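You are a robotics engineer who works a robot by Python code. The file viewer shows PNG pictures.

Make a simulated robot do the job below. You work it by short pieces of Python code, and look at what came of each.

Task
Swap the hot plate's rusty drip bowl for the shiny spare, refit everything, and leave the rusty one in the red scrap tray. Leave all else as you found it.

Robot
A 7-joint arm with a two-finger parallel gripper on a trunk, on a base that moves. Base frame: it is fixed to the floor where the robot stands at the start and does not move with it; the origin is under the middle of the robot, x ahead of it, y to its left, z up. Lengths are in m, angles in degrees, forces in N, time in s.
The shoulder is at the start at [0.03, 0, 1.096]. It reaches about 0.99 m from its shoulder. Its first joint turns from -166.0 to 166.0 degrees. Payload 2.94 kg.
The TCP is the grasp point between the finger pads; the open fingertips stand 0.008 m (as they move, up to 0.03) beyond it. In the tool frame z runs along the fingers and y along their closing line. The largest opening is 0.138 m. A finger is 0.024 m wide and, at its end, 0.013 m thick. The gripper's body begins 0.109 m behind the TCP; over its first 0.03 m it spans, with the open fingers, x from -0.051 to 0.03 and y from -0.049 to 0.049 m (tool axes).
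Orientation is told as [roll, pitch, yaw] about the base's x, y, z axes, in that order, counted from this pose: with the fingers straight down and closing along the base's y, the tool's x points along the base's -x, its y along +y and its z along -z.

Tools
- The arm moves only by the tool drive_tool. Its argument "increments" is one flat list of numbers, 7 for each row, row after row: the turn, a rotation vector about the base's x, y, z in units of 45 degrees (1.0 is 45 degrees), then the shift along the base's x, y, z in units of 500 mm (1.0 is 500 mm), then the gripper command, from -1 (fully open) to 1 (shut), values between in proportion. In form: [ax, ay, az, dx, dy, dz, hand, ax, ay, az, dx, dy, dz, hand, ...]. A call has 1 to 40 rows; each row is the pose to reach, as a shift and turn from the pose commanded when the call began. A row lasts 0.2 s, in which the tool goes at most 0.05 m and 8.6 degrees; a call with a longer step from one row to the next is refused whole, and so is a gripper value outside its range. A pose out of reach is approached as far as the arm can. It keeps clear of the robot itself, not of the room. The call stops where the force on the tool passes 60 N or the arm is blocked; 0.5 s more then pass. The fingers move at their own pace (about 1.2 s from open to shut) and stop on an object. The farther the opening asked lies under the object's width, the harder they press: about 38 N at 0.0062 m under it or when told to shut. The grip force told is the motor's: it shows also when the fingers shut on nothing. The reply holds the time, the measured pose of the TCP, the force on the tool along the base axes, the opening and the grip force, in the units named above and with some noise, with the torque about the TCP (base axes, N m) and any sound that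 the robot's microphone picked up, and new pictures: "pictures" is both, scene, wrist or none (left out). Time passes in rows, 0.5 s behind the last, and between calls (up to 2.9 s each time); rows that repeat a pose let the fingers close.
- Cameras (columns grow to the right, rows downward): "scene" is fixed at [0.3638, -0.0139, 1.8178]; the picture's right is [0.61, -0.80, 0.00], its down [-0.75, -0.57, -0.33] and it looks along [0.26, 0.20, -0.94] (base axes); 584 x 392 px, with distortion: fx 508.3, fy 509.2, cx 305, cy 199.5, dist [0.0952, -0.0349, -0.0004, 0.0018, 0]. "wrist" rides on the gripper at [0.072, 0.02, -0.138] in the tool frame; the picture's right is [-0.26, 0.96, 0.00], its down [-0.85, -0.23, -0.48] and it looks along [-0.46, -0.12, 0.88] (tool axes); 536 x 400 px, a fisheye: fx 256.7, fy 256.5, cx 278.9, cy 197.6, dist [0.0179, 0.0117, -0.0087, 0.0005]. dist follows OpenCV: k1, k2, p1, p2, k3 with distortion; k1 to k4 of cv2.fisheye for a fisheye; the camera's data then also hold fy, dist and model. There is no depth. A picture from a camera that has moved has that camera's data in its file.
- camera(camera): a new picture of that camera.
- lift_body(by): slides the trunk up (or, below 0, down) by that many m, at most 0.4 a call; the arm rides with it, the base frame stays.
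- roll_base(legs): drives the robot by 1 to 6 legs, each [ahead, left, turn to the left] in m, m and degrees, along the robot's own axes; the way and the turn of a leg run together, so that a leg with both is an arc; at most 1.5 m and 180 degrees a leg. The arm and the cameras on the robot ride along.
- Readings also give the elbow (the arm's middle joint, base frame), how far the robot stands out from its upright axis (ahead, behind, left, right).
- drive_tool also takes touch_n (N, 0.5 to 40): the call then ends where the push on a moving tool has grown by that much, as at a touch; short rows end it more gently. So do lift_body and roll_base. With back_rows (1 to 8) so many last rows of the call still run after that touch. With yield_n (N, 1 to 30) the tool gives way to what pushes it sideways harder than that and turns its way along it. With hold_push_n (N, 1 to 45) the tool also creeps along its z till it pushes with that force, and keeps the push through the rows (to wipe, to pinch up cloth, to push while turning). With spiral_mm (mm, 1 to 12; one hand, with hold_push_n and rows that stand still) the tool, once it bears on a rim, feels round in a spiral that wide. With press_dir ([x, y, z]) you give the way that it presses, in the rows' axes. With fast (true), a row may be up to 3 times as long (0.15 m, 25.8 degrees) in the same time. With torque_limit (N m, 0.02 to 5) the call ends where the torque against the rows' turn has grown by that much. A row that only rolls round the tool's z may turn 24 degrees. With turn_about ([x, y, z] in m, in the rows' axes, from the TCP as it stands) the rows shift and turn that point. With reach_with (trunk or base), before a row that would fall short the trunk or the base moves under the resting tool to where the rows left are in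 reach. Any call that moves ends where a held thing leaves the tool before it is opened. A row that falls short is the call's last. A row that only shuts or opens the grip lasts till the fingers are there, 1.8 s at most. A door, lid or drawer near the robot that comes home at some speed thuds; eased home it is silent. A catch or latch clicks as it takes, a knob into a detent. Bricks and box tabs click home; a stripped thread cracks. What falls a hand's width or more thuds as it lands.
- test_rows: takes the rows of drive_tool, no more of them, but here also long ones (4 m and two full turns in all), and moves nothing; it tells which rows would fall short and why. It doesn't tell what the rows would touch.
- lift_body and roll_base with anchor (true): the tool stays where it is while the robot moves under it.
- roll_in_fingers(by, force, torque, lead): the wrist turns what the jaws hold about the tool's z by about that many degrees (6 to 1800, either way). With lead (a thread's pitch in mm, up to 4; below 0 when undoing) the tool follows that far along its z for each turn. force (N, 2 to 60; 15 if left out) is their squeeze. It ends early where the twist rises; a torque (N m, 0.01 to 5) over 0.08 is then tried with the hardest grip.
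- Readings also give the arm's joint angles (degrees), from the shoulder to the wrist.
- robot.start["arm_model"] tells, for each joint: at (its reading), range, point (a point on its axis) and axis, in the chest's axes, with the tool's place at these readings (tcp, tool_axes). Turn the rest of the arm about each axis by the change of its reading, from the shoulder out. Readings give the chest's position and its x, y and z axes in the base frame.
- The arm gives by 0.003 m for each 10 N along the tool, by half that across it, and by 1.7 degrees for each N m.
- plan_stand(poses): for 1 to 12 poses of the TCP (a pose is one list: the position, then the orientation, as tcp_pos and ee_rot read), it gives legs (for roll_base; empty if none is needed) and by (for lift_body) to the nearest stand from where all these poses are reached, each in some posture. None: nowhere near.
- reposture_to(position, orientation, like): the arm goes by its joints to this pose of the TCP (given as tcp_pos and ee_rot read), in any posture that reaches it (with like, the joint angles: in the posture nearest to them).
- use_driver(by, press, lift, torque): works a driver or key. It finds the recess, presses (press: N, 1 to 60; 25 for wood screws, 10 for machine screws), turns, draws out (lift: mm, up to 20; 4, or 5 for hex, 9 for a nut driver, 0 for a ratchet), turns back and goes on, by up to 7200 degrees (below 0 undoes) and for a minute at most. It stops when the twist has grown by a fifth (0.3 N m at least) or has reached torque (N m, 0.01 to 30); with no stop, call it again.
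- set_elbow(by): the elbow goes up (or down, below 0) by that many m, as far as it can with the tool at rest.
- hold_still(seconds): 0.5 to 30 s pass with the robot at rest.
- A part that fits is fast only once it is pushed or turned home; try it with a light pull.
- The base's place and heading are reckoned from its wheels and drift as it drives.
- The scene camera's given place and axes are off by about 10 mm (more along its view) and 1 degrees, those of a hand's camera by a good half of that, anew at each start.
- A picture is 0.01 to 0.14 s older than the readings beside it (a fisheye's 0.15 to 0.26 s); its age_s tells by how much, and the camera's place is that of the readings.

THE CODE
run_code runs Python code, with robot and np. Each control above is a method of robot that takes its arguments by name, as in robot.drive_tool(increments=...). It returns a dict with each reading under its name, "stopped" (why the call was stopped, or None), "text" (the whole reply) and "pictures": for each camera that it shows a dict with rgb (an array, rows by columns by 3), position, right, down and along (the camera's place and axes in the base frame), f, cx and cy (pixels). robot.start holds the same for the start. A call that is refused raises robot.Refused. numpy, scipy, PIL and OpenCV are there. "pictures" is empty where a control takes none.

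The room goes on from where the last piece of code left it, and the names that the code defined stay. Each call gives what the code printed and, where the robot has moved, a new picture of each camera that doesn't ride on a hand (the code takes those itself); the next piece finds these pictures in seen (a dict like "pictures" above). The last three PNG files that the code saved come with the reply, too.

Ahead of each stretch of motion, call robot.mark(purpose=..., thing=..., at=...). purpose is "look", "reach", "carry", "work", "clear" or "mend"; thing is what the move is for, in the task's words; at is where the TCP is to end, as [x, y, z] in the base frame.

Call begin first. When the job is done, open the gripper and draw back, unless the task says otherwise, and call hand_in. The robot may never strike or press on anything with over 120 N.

Request:
begin()

```text
The code runs in /workdir/runs/start0.
time_s: 0.0
tcp_pos: [0.4228, -0.1952, 1.0594]
ee_rot: [0.1, 0.0, 0.1]
wrist_force: [0.4, -0.3, 0.0]
wrist_torque: [0.02, 0.0, -0.01]
width: 0.138
grasp_force: 0.1
joint angles: [9.8, 11.8, -19.1, 102.7, 4.2, 66.2, -30.2]
elbow: [0.1312, -0.0308, 1.4416]
trunk travel left (down, up): [-0.317, 0.137]
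robot x, y, heading: [-0.0011, -0.0008, 0.2]
stands out: [0.473, 0.283, 0.283, 0.288]
chest position: [-0.0001, -0.0, 1.0962]
chest axes: [[1.0, 0.0, 0.0], [0.0, 1.0, 0.0], [0.0, 0.0, 1.0]]
at 0 s; pictures: scene
```

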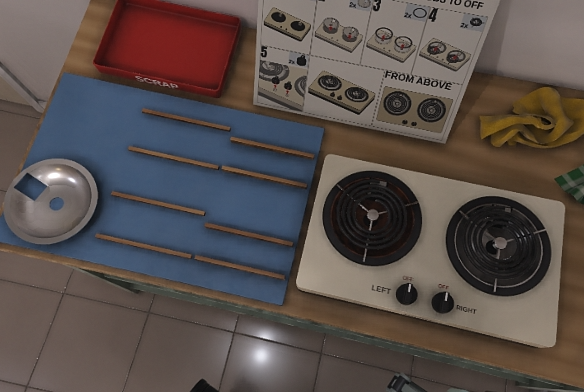

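```python
import numpy as np, cv2
from PIL import Image
print(robot.start.keys())
print({k:v for k,v in robot.start.items() if k not in ('pictures',)})
r=robot.camera(camera='scene'); s=r['pictures']['scene']
print({k:v for k,v in s.items() if k!='rgb'})
Image.fromarray(s['rgb']).resize((1752,1176),Image.LANCZOS).save('s.png')
r=robot.camera(camera='wrist'); w=r['pictures']['wrist']
print({k:v for k,v in w.items() if k!='rgb'})
Image.fromarray(w['rgb']).resize((1608,1200),Image.LANCZOS).save('w.png')
```

```text
dict_keys(['stopped', 'text', 'time_s', 'tcp_pos', 'ee_rot', 'wrist_force', 'wrist_torque', 'width', 'grasp_force', 'joint angles', 'elbow', 'trunk travel left (down, up)', 'robot x, y, heading', 'stands out', 'chest position', 'chest axes', 'pictures', 'arm_model'])
{'stopped': None, 'text': 'time_s: 0.0\ntcp_pos: [0.4228, -0.1952, 1.0594]\nee_rot: [0.1, 0.0, 0.1]\nwrist_force: [0.4, -0.3, 0.0]\nwrist_torque: [0.02, 0.0, -0.01]\nwidth: 0.138\ngrasp_force: 0.1\njoint angles: [9.8, 11.8, -19.1, 102.7, 4.2, 66.2, -30.2]\nelbow: [0.1312, -0.0308, 1.4416]\ntrunk travel left (down, up): [-0.317, 0.137]\nrobot x, y, heading: [-0.0011, -0.0008, 0.2]\nstands out: [0.473, 0.283, 0.283, 0.288]\nchest position: [-0.0001, -0.0, 1.0962]\nchest axes: [[1.0, 0.0, 0.0], [0.0, 1.0, 0.0], [0.0, 0.0, 1.0]]', 'time_s': 0.0, 'tcp_pos': [0.4228, -0.1952, 1.0594], 'ee_rot': [0.1, 0.0, 0.1], 'wrist_force': [0.4, -0.3, 0.0], 'wrist_torque': [0.02, 0.0, -0.01], 'width': 0.138, 'grasp_force': 0.1, 'joint angles': [9.8, 11.8, -19.1, 102.7, 4.2, 66.2, -30.2], 'elbow': [0.1312, -0.0308, 1.4416], 'trunk travel left (down, up)': [-0.317, 0.137], 'robot x, y, heading': [-0.0011, -0.0008, 0.2], 'stands out': [0.473, 0.283, 0.283, 0.288], 'chest position': [-0.0001, -0.0, 1.0962], 'chest axes': [[1.0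, 0.0, 0.0], [0.0, 1.0, 0.0], [0.0, 0.0, 1.0]], 'arm_model': {'at': [9.77, 11.82, -19.08, 102.69, 4.2, 66.17, -30.16], 'range': [[-164.0, 164.0], [-84.0, 118.0], [-147.0, 147.0], [2.0, 147.0], [-164.0, 164.0], [-115.0, 115.0], [-172.0, 172.0]], 'point': [[0.03, 0.0, -0.14], [0.03, 0.0, 0.0], [0.0518, -0.0038, 0.1057], [0.1319, -0.0289, 0.3457], [0.2337, -0.0852, 0.3317], [0.4219, -0.1946, 0.2356], [0.422, -0.1946, 0.1656]], 'axis': [[0.0, 0.0, -1.0], [0.1697, 0.9855, 0.0], [0.2018, -0.0348, 0.9788], [0.4757, 0.8771, -0.0669], [0.7909, -0.4598, -0.4038], [0.5026, 0.8645, 0.0], [0.0003, -0.0001, -1.0]], 'slides': [False, False, False, False, False, False, False], 'tcp': [0.422, -0.1946, -0.0364], 'tool_axes': [[-1.0, 0.0001, -0.0003], [0.0001, 1.0, -0.0001], [0.0003, -0.0001, -1.0]]}}
{'position': array([ 0.3638, -0.0139,  1.8178]), 'right': array([ 0.6053, -0.796 ,  0.    ]), 'down': array([-0.7512, -0.5713, -0.3307]), 'along': array([ 0.2632,  0.2002, -0.9437]), 'f': 508.3, 'cx': 305.0, 'cy': 199.5, 'fy': 509.2, 'dist': array([ 0.0952, -0.0349, -0.0004,  0.0018,  0.    ]), 'model': 'radial', 'age_s': 0.114}
{'position': array([ 0.3497, -0.1741,  1.1973]), 'right': array([0.2618, 0.9651, 0.0022]), 'down': array([ 0.8484, -0.2312,  0.4761]), 'along': array([ 0.46  , -0.1227, -0.8794]), 'f': 256.7, 'cx': 278.9, 'cy': 197.6, 'fy': 256.5, 'dist': array([ 0.0179,  0.0117, -0.0087,  0.0005]), 'model': 'fisheye', 'age_s': 0.231}
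at 0 s; pictures: s.png, w.png
```

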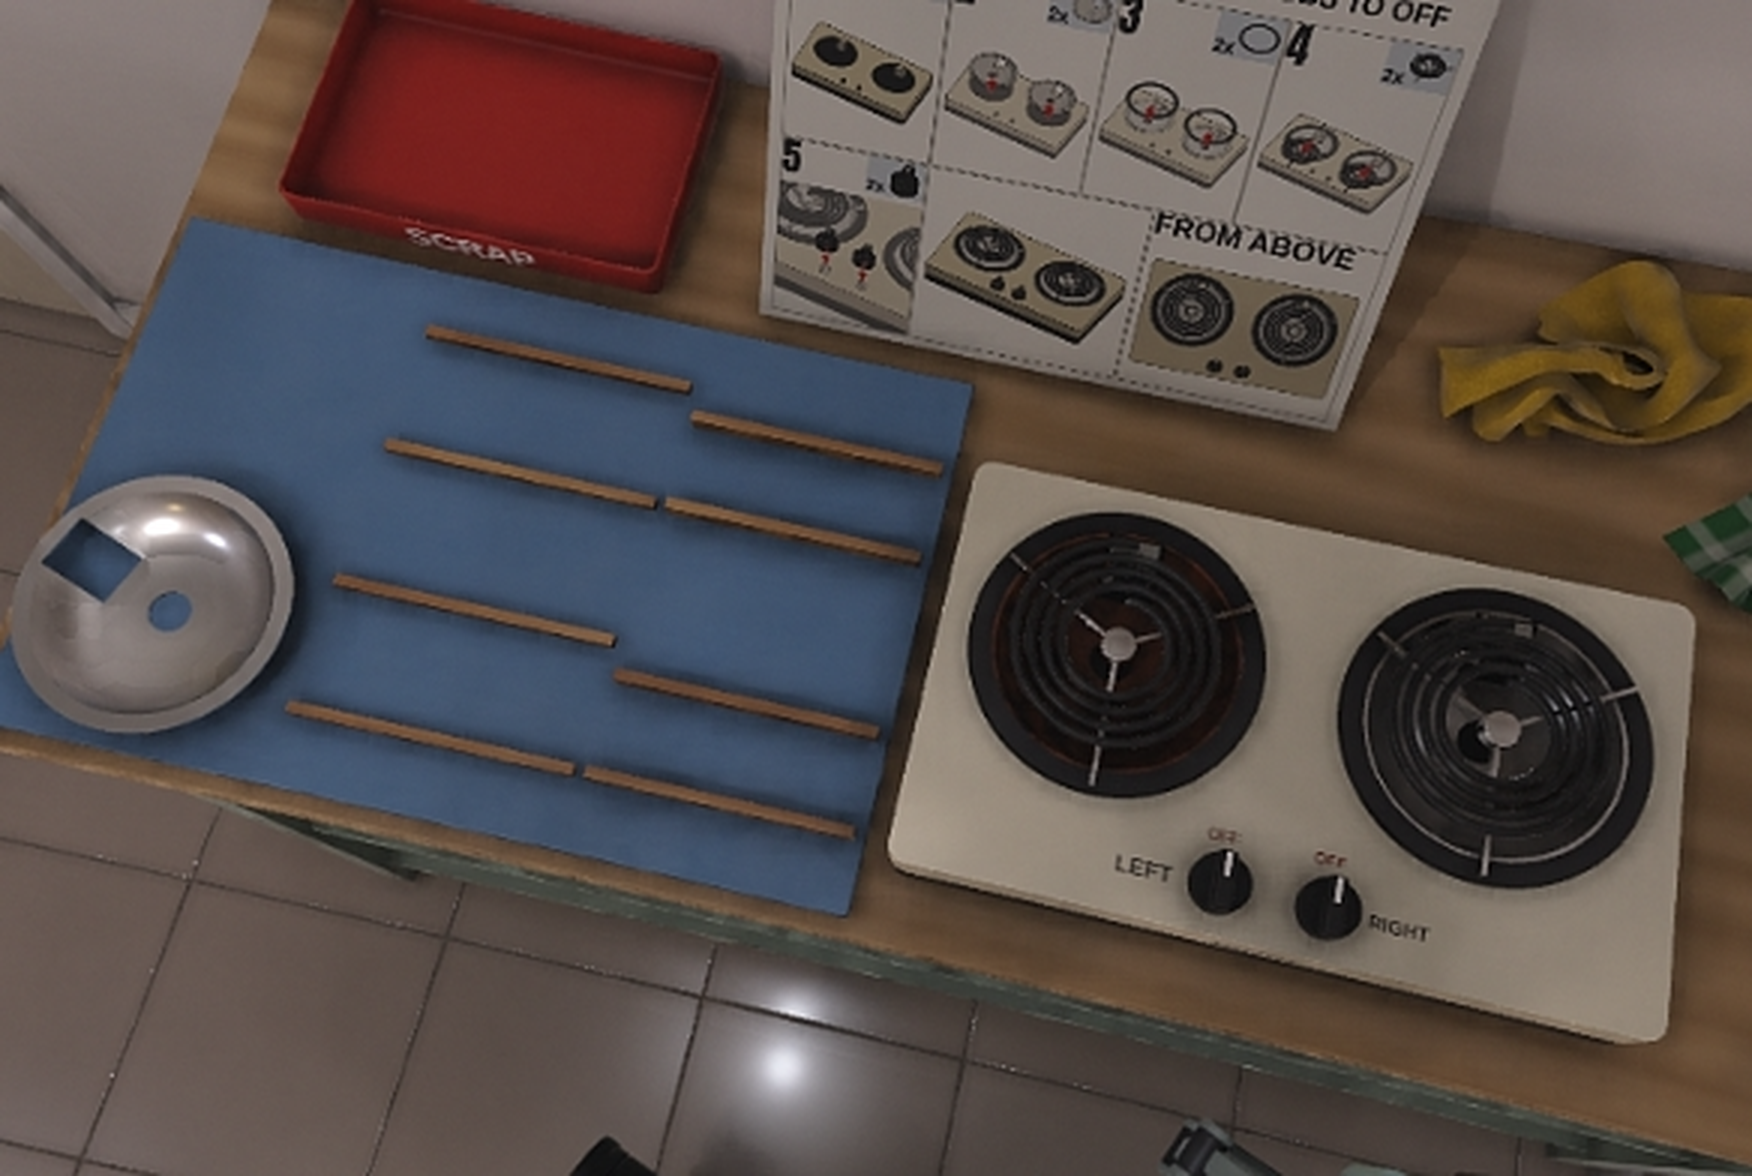

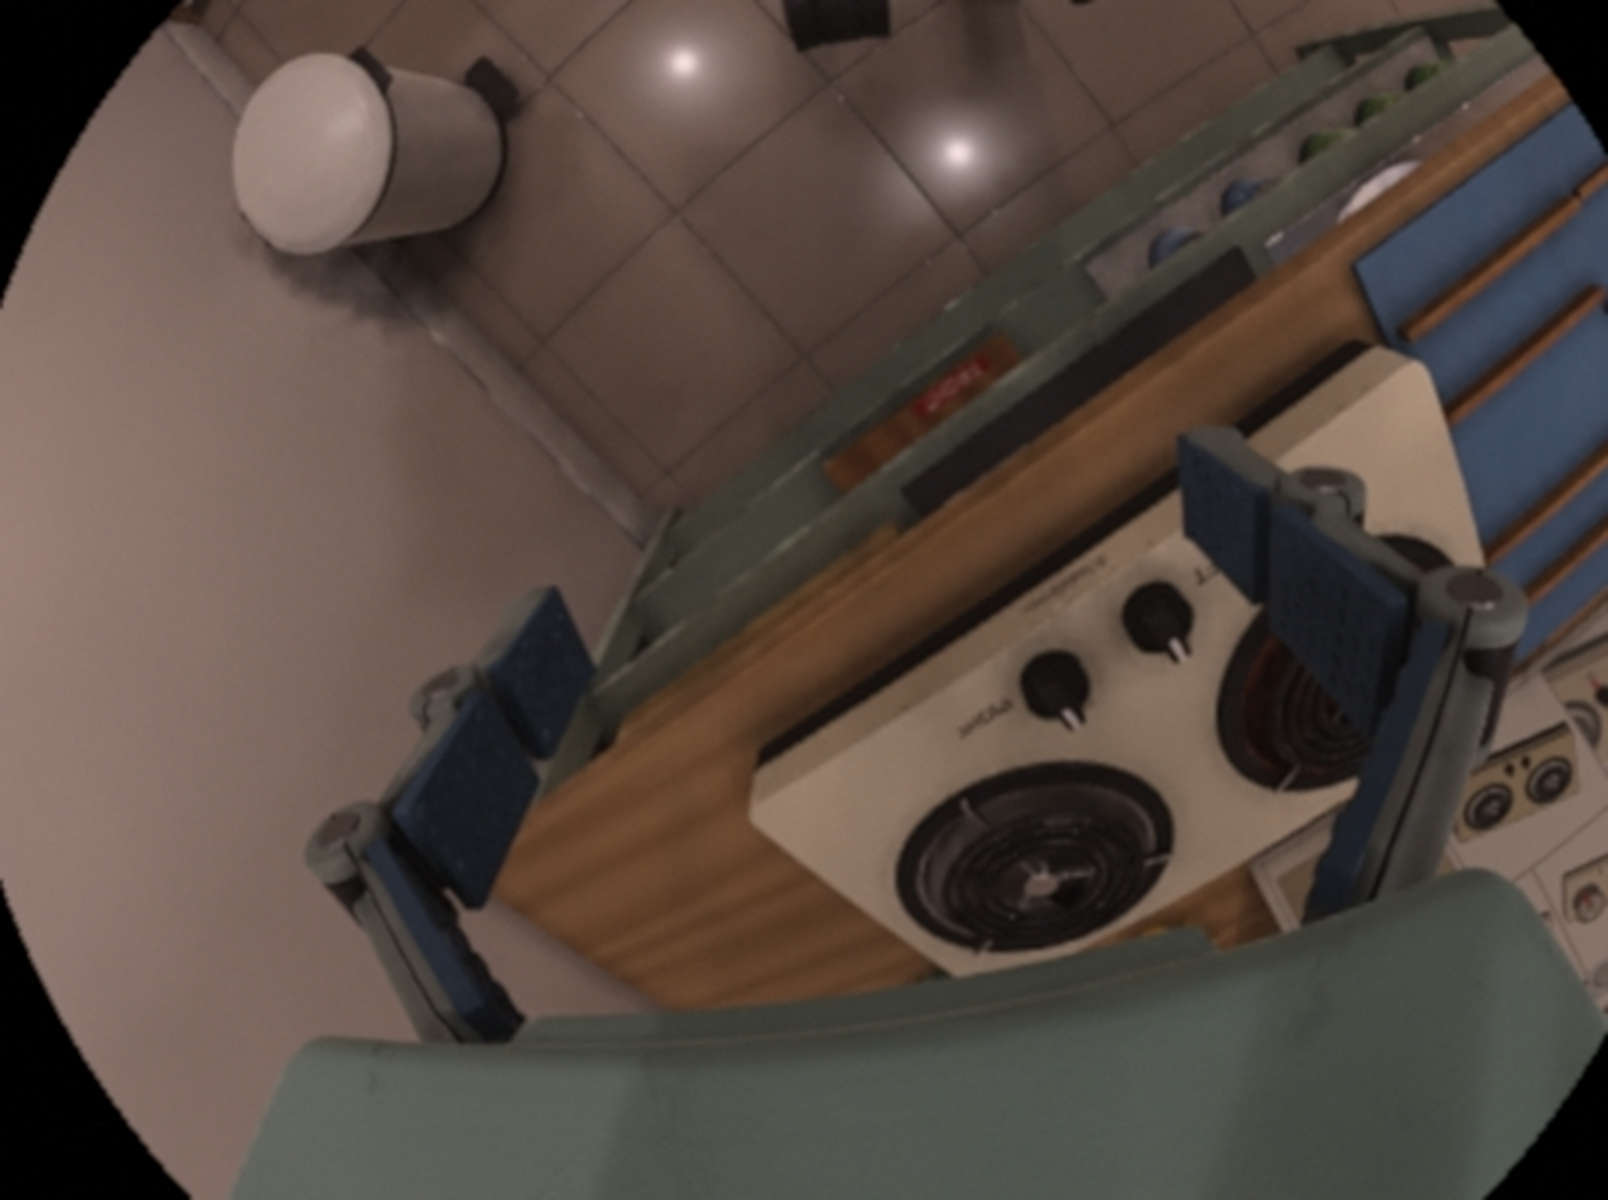

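```python
def grab(cam,n=8):
    ims=[];
    for i in range(n):
        r=robot.camera(camera=cam); p=r['pictures'][cam]; ims.append(p['rgb'].astype(float))
    p=dict(p); p['rgb']=np.clip(np.mean(ims,0),0,255); p['t']=r.get('time_s')
    return p
def K(p): return np.array([[p['f'],0,p['cx']],[0,p['fy'],p['cy']],[0,0,1.]])
def Rm(p): return np.array([p['right'],p['down'],p['along']]).T
def ray(p,uv):
    uv=np.array(uv,float).reshape(-1,1,2)
    if p['model']=='fisheye': n=cv2.fisheye.undistortPoints(uv,K(p),np.array(p['dist'],float))
    else: n=cv2.undistortPoints(uv,K(p),np.array(p['dist'],float))
    n=n.reshape(-1,2); d=np.c_[n,np.ones(len(n))]@Rm(p).T
    return d/np.linalg.norm(d,axis=1)[:,None]
def proj(p,X):
    X=np.array(X,float).reshape(-1,3); c=(X-p['position'])@Rm(p)
    if p['model']=='fisheye':
        rr=np.hypot(c[:,0],c[:,1]); th=np.arctan2(rr,c[:,2]); k=p['dist']
        td=th*(1+k[0]*th**2+k[1]*th**4+k[2]*th**6+k[3]*th**8)
        return np.c_[p['f']*td*c[:,0]/np.maximum(rr,1e-9)+p['cx'],p['fy']*td*c[:,1]/np.maximum(rr,1e-9)+p['cy']]
    x=c[:,0]/c[:,2]; y=c[:,1]/c[:,2]; k1,k2,p1,p2,k3=p['dist']; r2=x*x+y*y
    g=1+k1*r2+k2*r2**2+k3*r2**3
    return np.c_[p['f']*(x*g+2*p1*x*y+p2*(r2+2*x*x))+p['cx'],p['fy']*(y*g+p1*(r2+2*y*y)+2*p2*x*y)+p['cy']]
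def onz(p,uv,z):
    d=ray(p,uv); t=(z-p['position'][2])/d[:,2]; return p['position']+d*t[:,None]
def tri(obs):
    A=np.zeros((3,3));b=np.zeros(3);L=[]
    for p,uv in obs:
        d=ray(p,uv)[0]; M=np.eye(3)-np.outer(d,d); A+=M; b+=M@p['position']; L.append((M,p['position']))
    X=np.linalg.solve(A,b); return X,[round(float(np.linalg.norm(M@(X-o))),4) for M,o in L]
def crop(p,box,sc,name,gam=1.0,gain=1.0):
    im=np.clip(255*(p['rgb']*gain/255.)**gam,0,255).astype(np.uint8)
    x0,y0,x1,y1=box
    Image.fromarray(im[y0:y1,x0:x1]).resize((int((x1-x0)*sc),int((y1-y0)*sc)),Image.BICUBIC).save(name)
S0=grab('scene',16); W0=grab('wrist',12)
print(S0['t'],W0['t'])
crop(S0,(245,0,505,150),6,'a.png',0.8)
crop(S0,(312,160,432,280),10,'b.png',0.55)
crop(S0,(438,185,558,305),10,'c.png',0.55)
f=lambda u,v:((u+.5)/3-.5,(v+.5)/3-.5)
for a,b in [((1500,730),(1040,883)),((1340,888),(1073,718)),((1229,862),(1178,650)),((848,914),(1355,265)),((1486,855),(971,812)),((853,832),(1405,330))]:
    print(tri([(S0,f(*a)),(W0,f(*b))]))
```

```text
None None
(array([ 0.78319743, -0.15309914,  0.86025988]), [0.007, 0.007])
(array([ 0.62946673, -0.12327994,  0.87802877]), [0.0088, 0.0088])
(array([ 0.59902235, -0.06267168,  0.88354696]), [0.0089, 0.0089])
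(array([0.43682927, 0.10630442, 0.80591757]), [0.0093, 0.0093])
(array([ 0.71475354, -0.1890828 ,  0.84389824]), [0.007, 0.007])
(array([0.47921818, 0.13679152, 0.81199533]), [0.0105, 0.0105])
at 0 s; pictures: a.png, b.png, c.png
```

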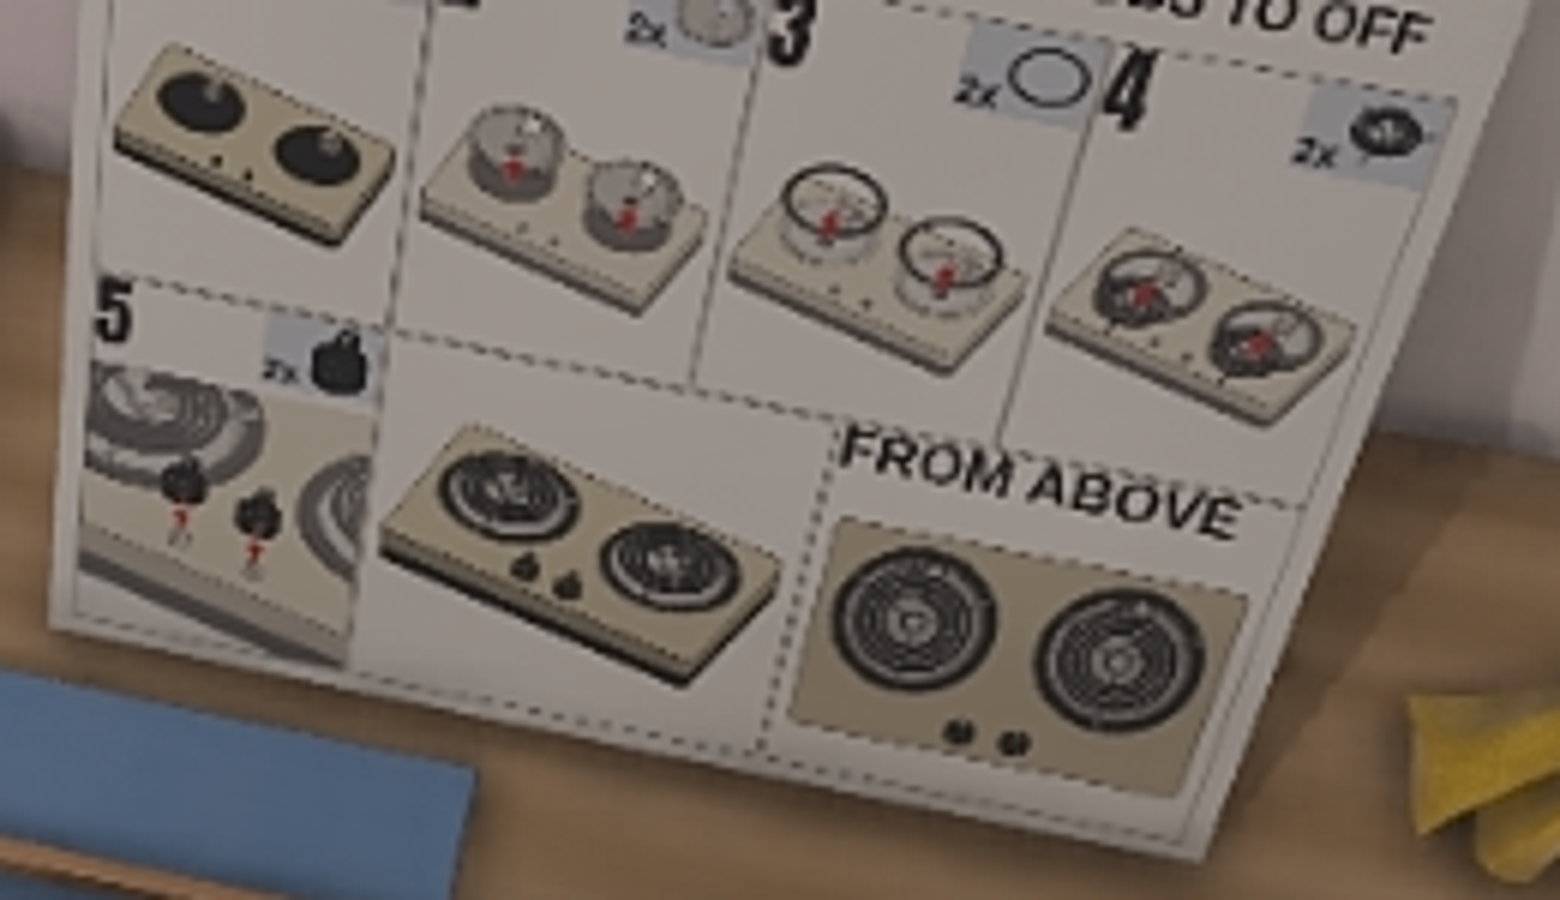

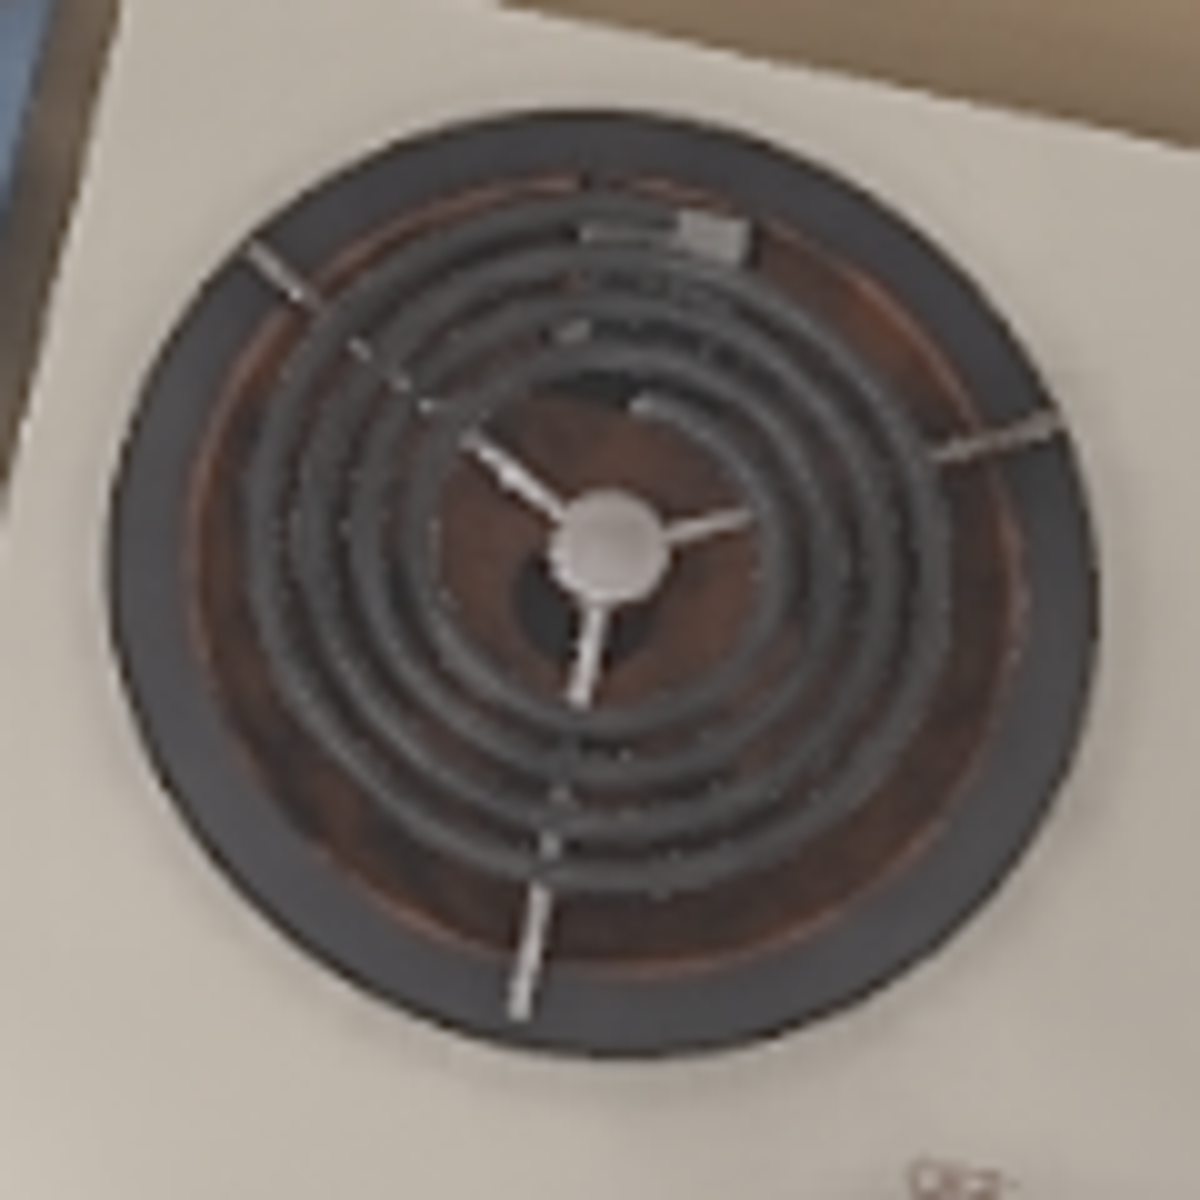

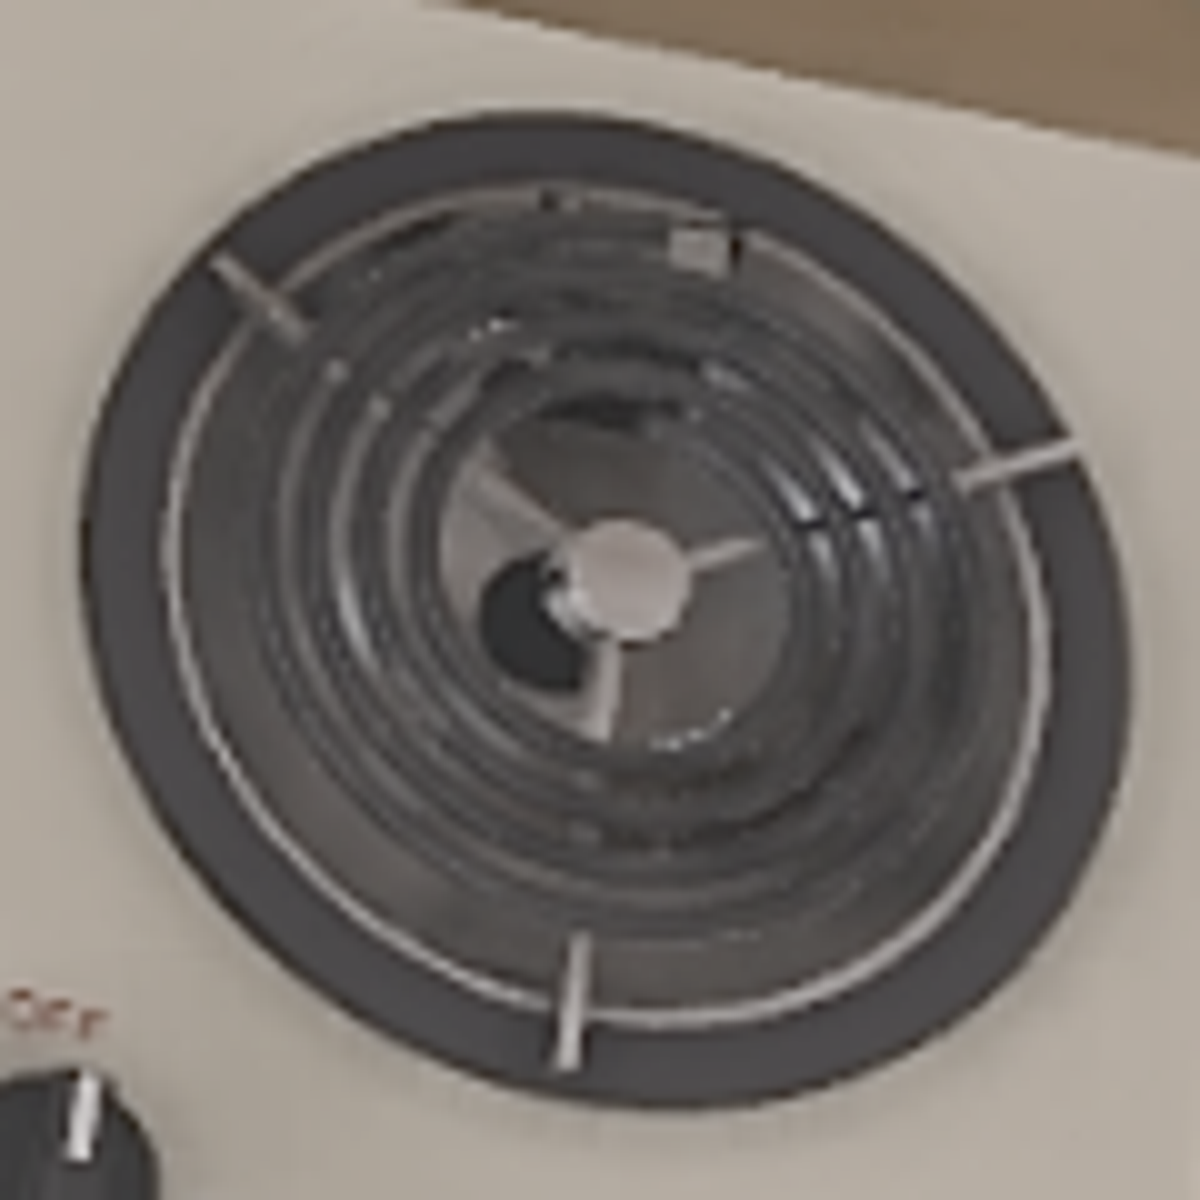

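```python
P=lambda u,v,z:onz(S0,f(u,v),z)[0].round(4)
a,b=P(900,862,.845),P(1650,1036,.845); print(a,b,np.degrees(np.arctan2(*(b-a)[1::-1])),np.linalg.norm(b-a))
a,b=P(995,461,.845),P(1680,603,.845); print(a,b,np.degrees(np.arctan2(*(b-a)[1::-1])),np.linalg.norm(b-a))
a,b=P(190,218,.8),P(972,383,.8); print(a,b,np.degrees(np.arctan2(*(b-a)[1::-1])),np.linalg.norm(b-a))
a,b=P(848,914,.8),P(972,383,.8); print(a,b,np.degrees(np.arctan2(*(b-a)[1::-1])),np.linalg.norm(b-a))
print('hub',P(1119,644,.865),P(1501,730,.865))
TH=np.radians(25.5)
def ortho(p,z,c,half,res,th,name=None,gam=0.7,grid=0.05,gain=1.0):
    # picture: right = -v, up = +u  (u to the back, v to the left)
    eu=np.array([np.cos(th),np.sin(th),0]); ev=np.array([-np.sin(th),np.cos(th),0])
    nx=int(2*half[0]/res); ny=int(2*half[1]/res)
    X,Y=np.meshgrid((np.arange(nx)-nx/2)*res,(np.arange(ny)-ny/2)*res)
    pts=np.array([c[0],c[1],z])-X[...,None]*ev-Y[...,None]*eu
    uv=proj(p,pts.reshape(-1,3)).reshape(ny,nx,2).astype(np.float32)
    im=np.clip(255*(p['rgb']*gain/255.)**gam,0,255).astype(np.float32)
    o=np.clip(cv2.remap(im,uv[...,0],uv[...,1],cv2.INTER_CUBIC),0,255).astype(np.uint8)
    if grid:
        for k in range(-30,31):
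            x=int(round(nx/2+k*grid/res)); y=int(round(ny/2+k*grid/res))
            for j in range(-30,31):
                yy=int(round(ny/2+j*grid/res)); cv2.drawMarker(o,(x,yy),(0,255,0),cv2.MARKER_CROSS,7 if (k or j) else 20,1)
    if name: Image.fromarray(o).save(name)
    return o
ortho(S0,0.805,(0.6,0.2),(0.6,0.35),0.0007,TH,'a.png')
crop(S0,(0,150,110,255),10,'b.png',0.8)
crop(W0,(270,170,480,330),7,'c.png',0.55)
```

```text
[0.4883 0.0937 0.845 ] [ 0.6808 -0.3254  0.845 ] -65.3298490812153 0.46119525149333446
[0.7497 0.2105 0.845 ] [ 0.9383 -0.2104  0.845 ] -65.86344843327721 0.46122312387823744
[0.5577 0.8245 0.8   ] [0.8081 0.2719 0.8   ] -65.62326256574283 0.6066851901933984
[0.4465 0.1053 0.8   ] [0.8081 0.2719 0.8   ] 24.736946068463723 0.3981332942621102
hub [0.6854 0.0639 0.865 ] [ 0.7841 -0.1597  0.865 ]
at 0 s; pictures: a.png, b.png, c.png
```

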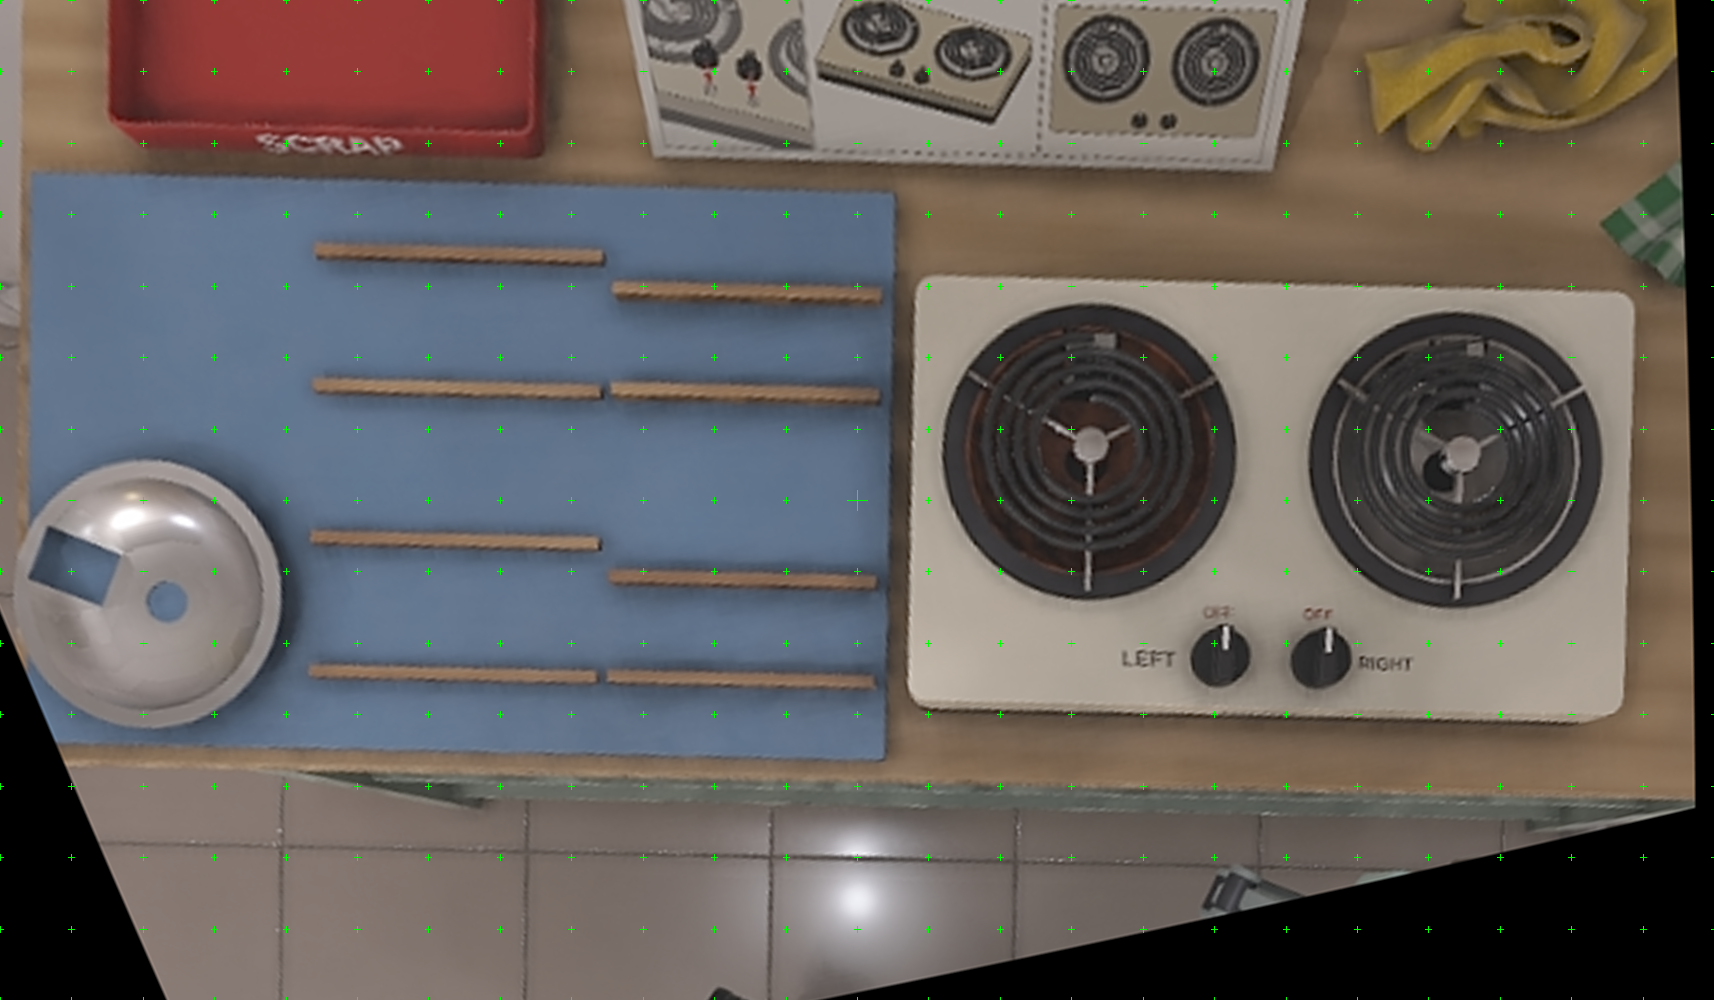

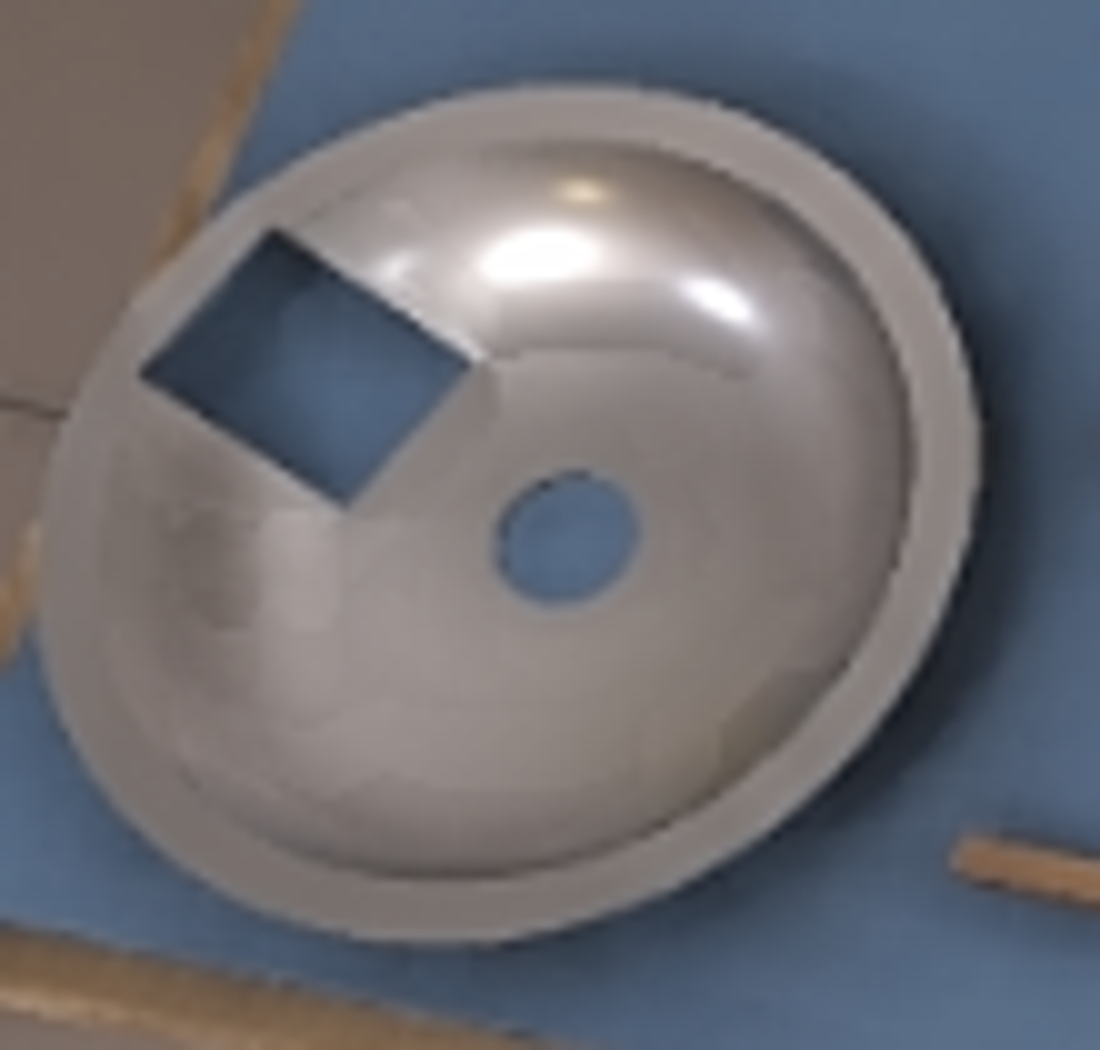

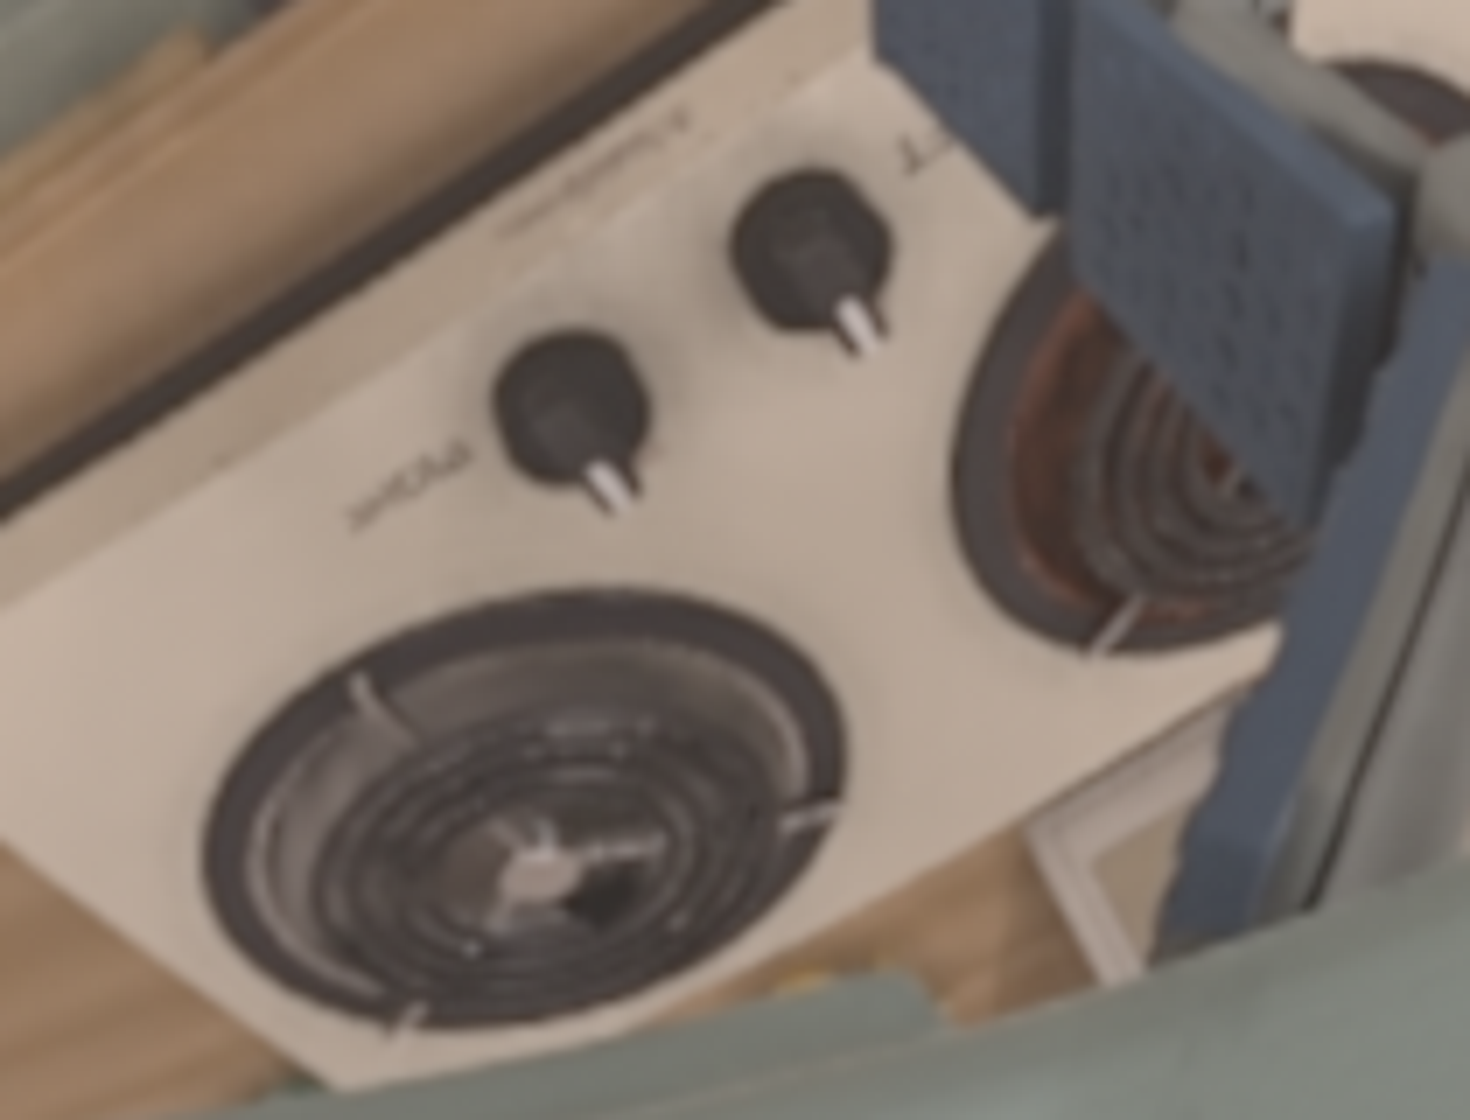

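```python
from scipy.spatial.transform import Rotation as Rot
TH=np.radians(24.4); EU=np.array([np.cos(TH),np.sin(TH),0]); EV=np.array([-np.sin(TH),np.cos(TH),0]); EZ=np.array([0,0,1.])
uvz=lambda X:np.round(np.array(X)@np.array([EU,EV,EZ]).T,4)
xyz=lambda u,v,z:u*EU+v*EV+z*EZ
print('wheel',P(608,1140,0.05),P(655,1172,0.05),onz(W0,[f(797,50),f(890,36),f(783,2),f(1080,2)],0.05))
for n,a,z in [('trayFL',(282,188),.84),('trayFR',(660,272),.84),('trayBR',(722,52),.84),('trayFRbot',(655,291),.80),('trayFLbot',(302,218),.80),('hub',(1119,644),.865),('hole',(170,611),.805),('edge',(848,945),.8),('edge',(215,800),.8),('cardL',(762,315),.8),('cardR',(1337,430),.8),
  ('r1',(335,580),.815),('r1',(614,640),.815),('r2',(288,707),.815),('r2',(574,769),.815),('c1',(617,675),.82),('c1',(878,732),.82),('c2',(586,771),.82),('c2',(853,832),.82)]:
    print(n,uvz(P(*a,z)))
am=robot.start['arm_model']; pt=np.array(am['point'])
print(np.linalg.norm(pt[3]-pt[1]),np.linalg.norm(pt[5]-pt[3]),np.linalg.norm(np.array(am['tcp'])-pt[5]))
for pitch in (0,-15,-25):
  poses=[list(xyz(.65,-.225,.88))+[0,0,24.4],list(xyz(.65,-.225,.98))+[0,0,24.4],list(xyz(.55,.42,.85))+[0,0,90],list(xyz(.885,.31,.87))+[0,pitch,24.4]]
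  print(pitch,robot.plan_stand(poses=[[float(x) for x in q] for q in poses]))
```

```text
wheel [0.1637 0.2524 0.05  ] [0.17   0.1911 0.05  ] [[ 0.10700701 -0.16406313  0.05      ]
 [ 0.1198851  -0.03399834  0.05      ]
 [ 0.03095621 -0.16336499  0.05      ]
 [ 0.11709455  0.24825894  0.05      ]]
trayFL [0.8675 0.4389 0.84  ]
trayFR [0.8644 0.1518 0.84  ]
trayBR [1.0589 0.1572 0.84  ]
trayFRbot [0.8699 0.1639 0.8   ]
trayFLbot [0.8683 0.4402 0.8   ]
hub [ 0.6506 -0.2249  0.865 ]
hole [0.5488 0.4159 0.805 ]
edge [ 0.4308 -0.0933  0.8   ]
edge [0.4319 0.3399 0.8   ]
cardL [0.8685 0.0801 0.8   ]
cardR [ 0.8689 -0.3535  0.8   ]
r1 [0.5926 0.3107 0.815 ]
r1 [0.5931 0.1114 0.815 ]
r2 [0.4999 0.3094 0.815 ]
r2 [0.5006 0.1113 0.815 ]
c1 [0.5684 0.1009 0.82  ]
c1 [ 0.5689 -0.0812  0.82  ]
c2 [0.5002 0.1019 0.82  ]
c2 [ 0.4997 -0.0807  0.82  ]
0.3615623182799889 0.3516795416284547 0.2720000183823523
0 {'stopped': None, 'text': 'legs: None\nby: None', 'legs': None, 'by': None, 'pictures': {}}
-15 {'stopped': None, 'text': 'legs: None\nby: None', 'legs': None, 'by': None, 'pictures': {}}
-25 {'stopped': None, 'text': 'legs: [[0.075, 0.15, 0.0]]\nby: 0.1', 'legs': [[0.075, 0.15, 0.0]], 'by': 0.1, 'pictures': {}}
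at 0 s; pictures: scene
```

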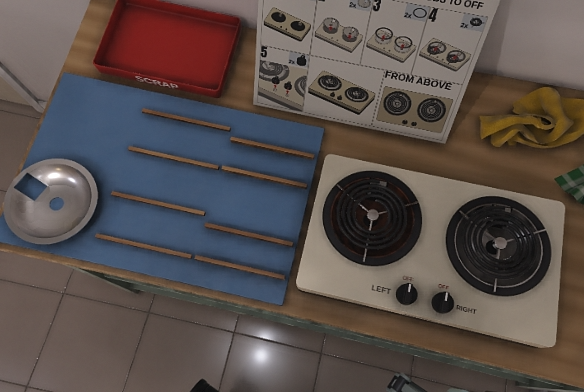

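```python
L=lambda a:[float(x) for x in a]
robot.mark(purpose='reach',thing="hot plate's left coil",at=L(xyz(.543,-.075,1.06)))
d=xyz(.12,.12,0)[:2]; h=TH/2
al=np.array([[np.cos(h),np.sin(h)],[-np.sin(h),np.cos(h)]])@d/(np.sin(h)/h)
r=robot.roll_base(legs=[[float(al[0]),float(al[1]),24.3]]); print(r['text']); last=r
print(uvz(r['tcp_pos']))
S1=grab('scene',8); W1=grab('wrist',10); W1['r']=r
print(S1['position'],S1['along'])
crop(W1,(0,0,536,400),3,'w.png',0.7)
```

```text
time_s: 2.0
tcp_pos: [0.5234, 0.149, 1.0596]
ee_rot: [-0.1, 0.0, 23.5]
wrist_force: [-0.2, -0.1, 0.1]
wrist_torque: [0.01, 0.01, 0.01]
width: 0.138
grasp_force: 0.1
joint angles: [9.7, 11.8, -19.1, 102.7, 4.2, 66.2, -30.1]
elbow: [0.1899, 0.1843, 1.4416]
trunk travel left (down, up): [-0.317, 0.137]
robot x, y, heading: [0.0584, 0.1588, 23.4]
stands out: [0.473, 0.283, 0.283, 0.288]
chest position: [0.0584, 0.1585, 1.0964]
chest axes: [[0.9166, 0.3998, 0.0001], [-0.3998, 0.9166, 0.0003], [0.0001, -0.0003, 1.0]]
[ 0.5382 -0.0805  1.0596]
[ 0.3638 -0.0139  1.8178] [ 0.2632  0.2002 -0.9437]
at 2 s; pictures: scene, w.png
```

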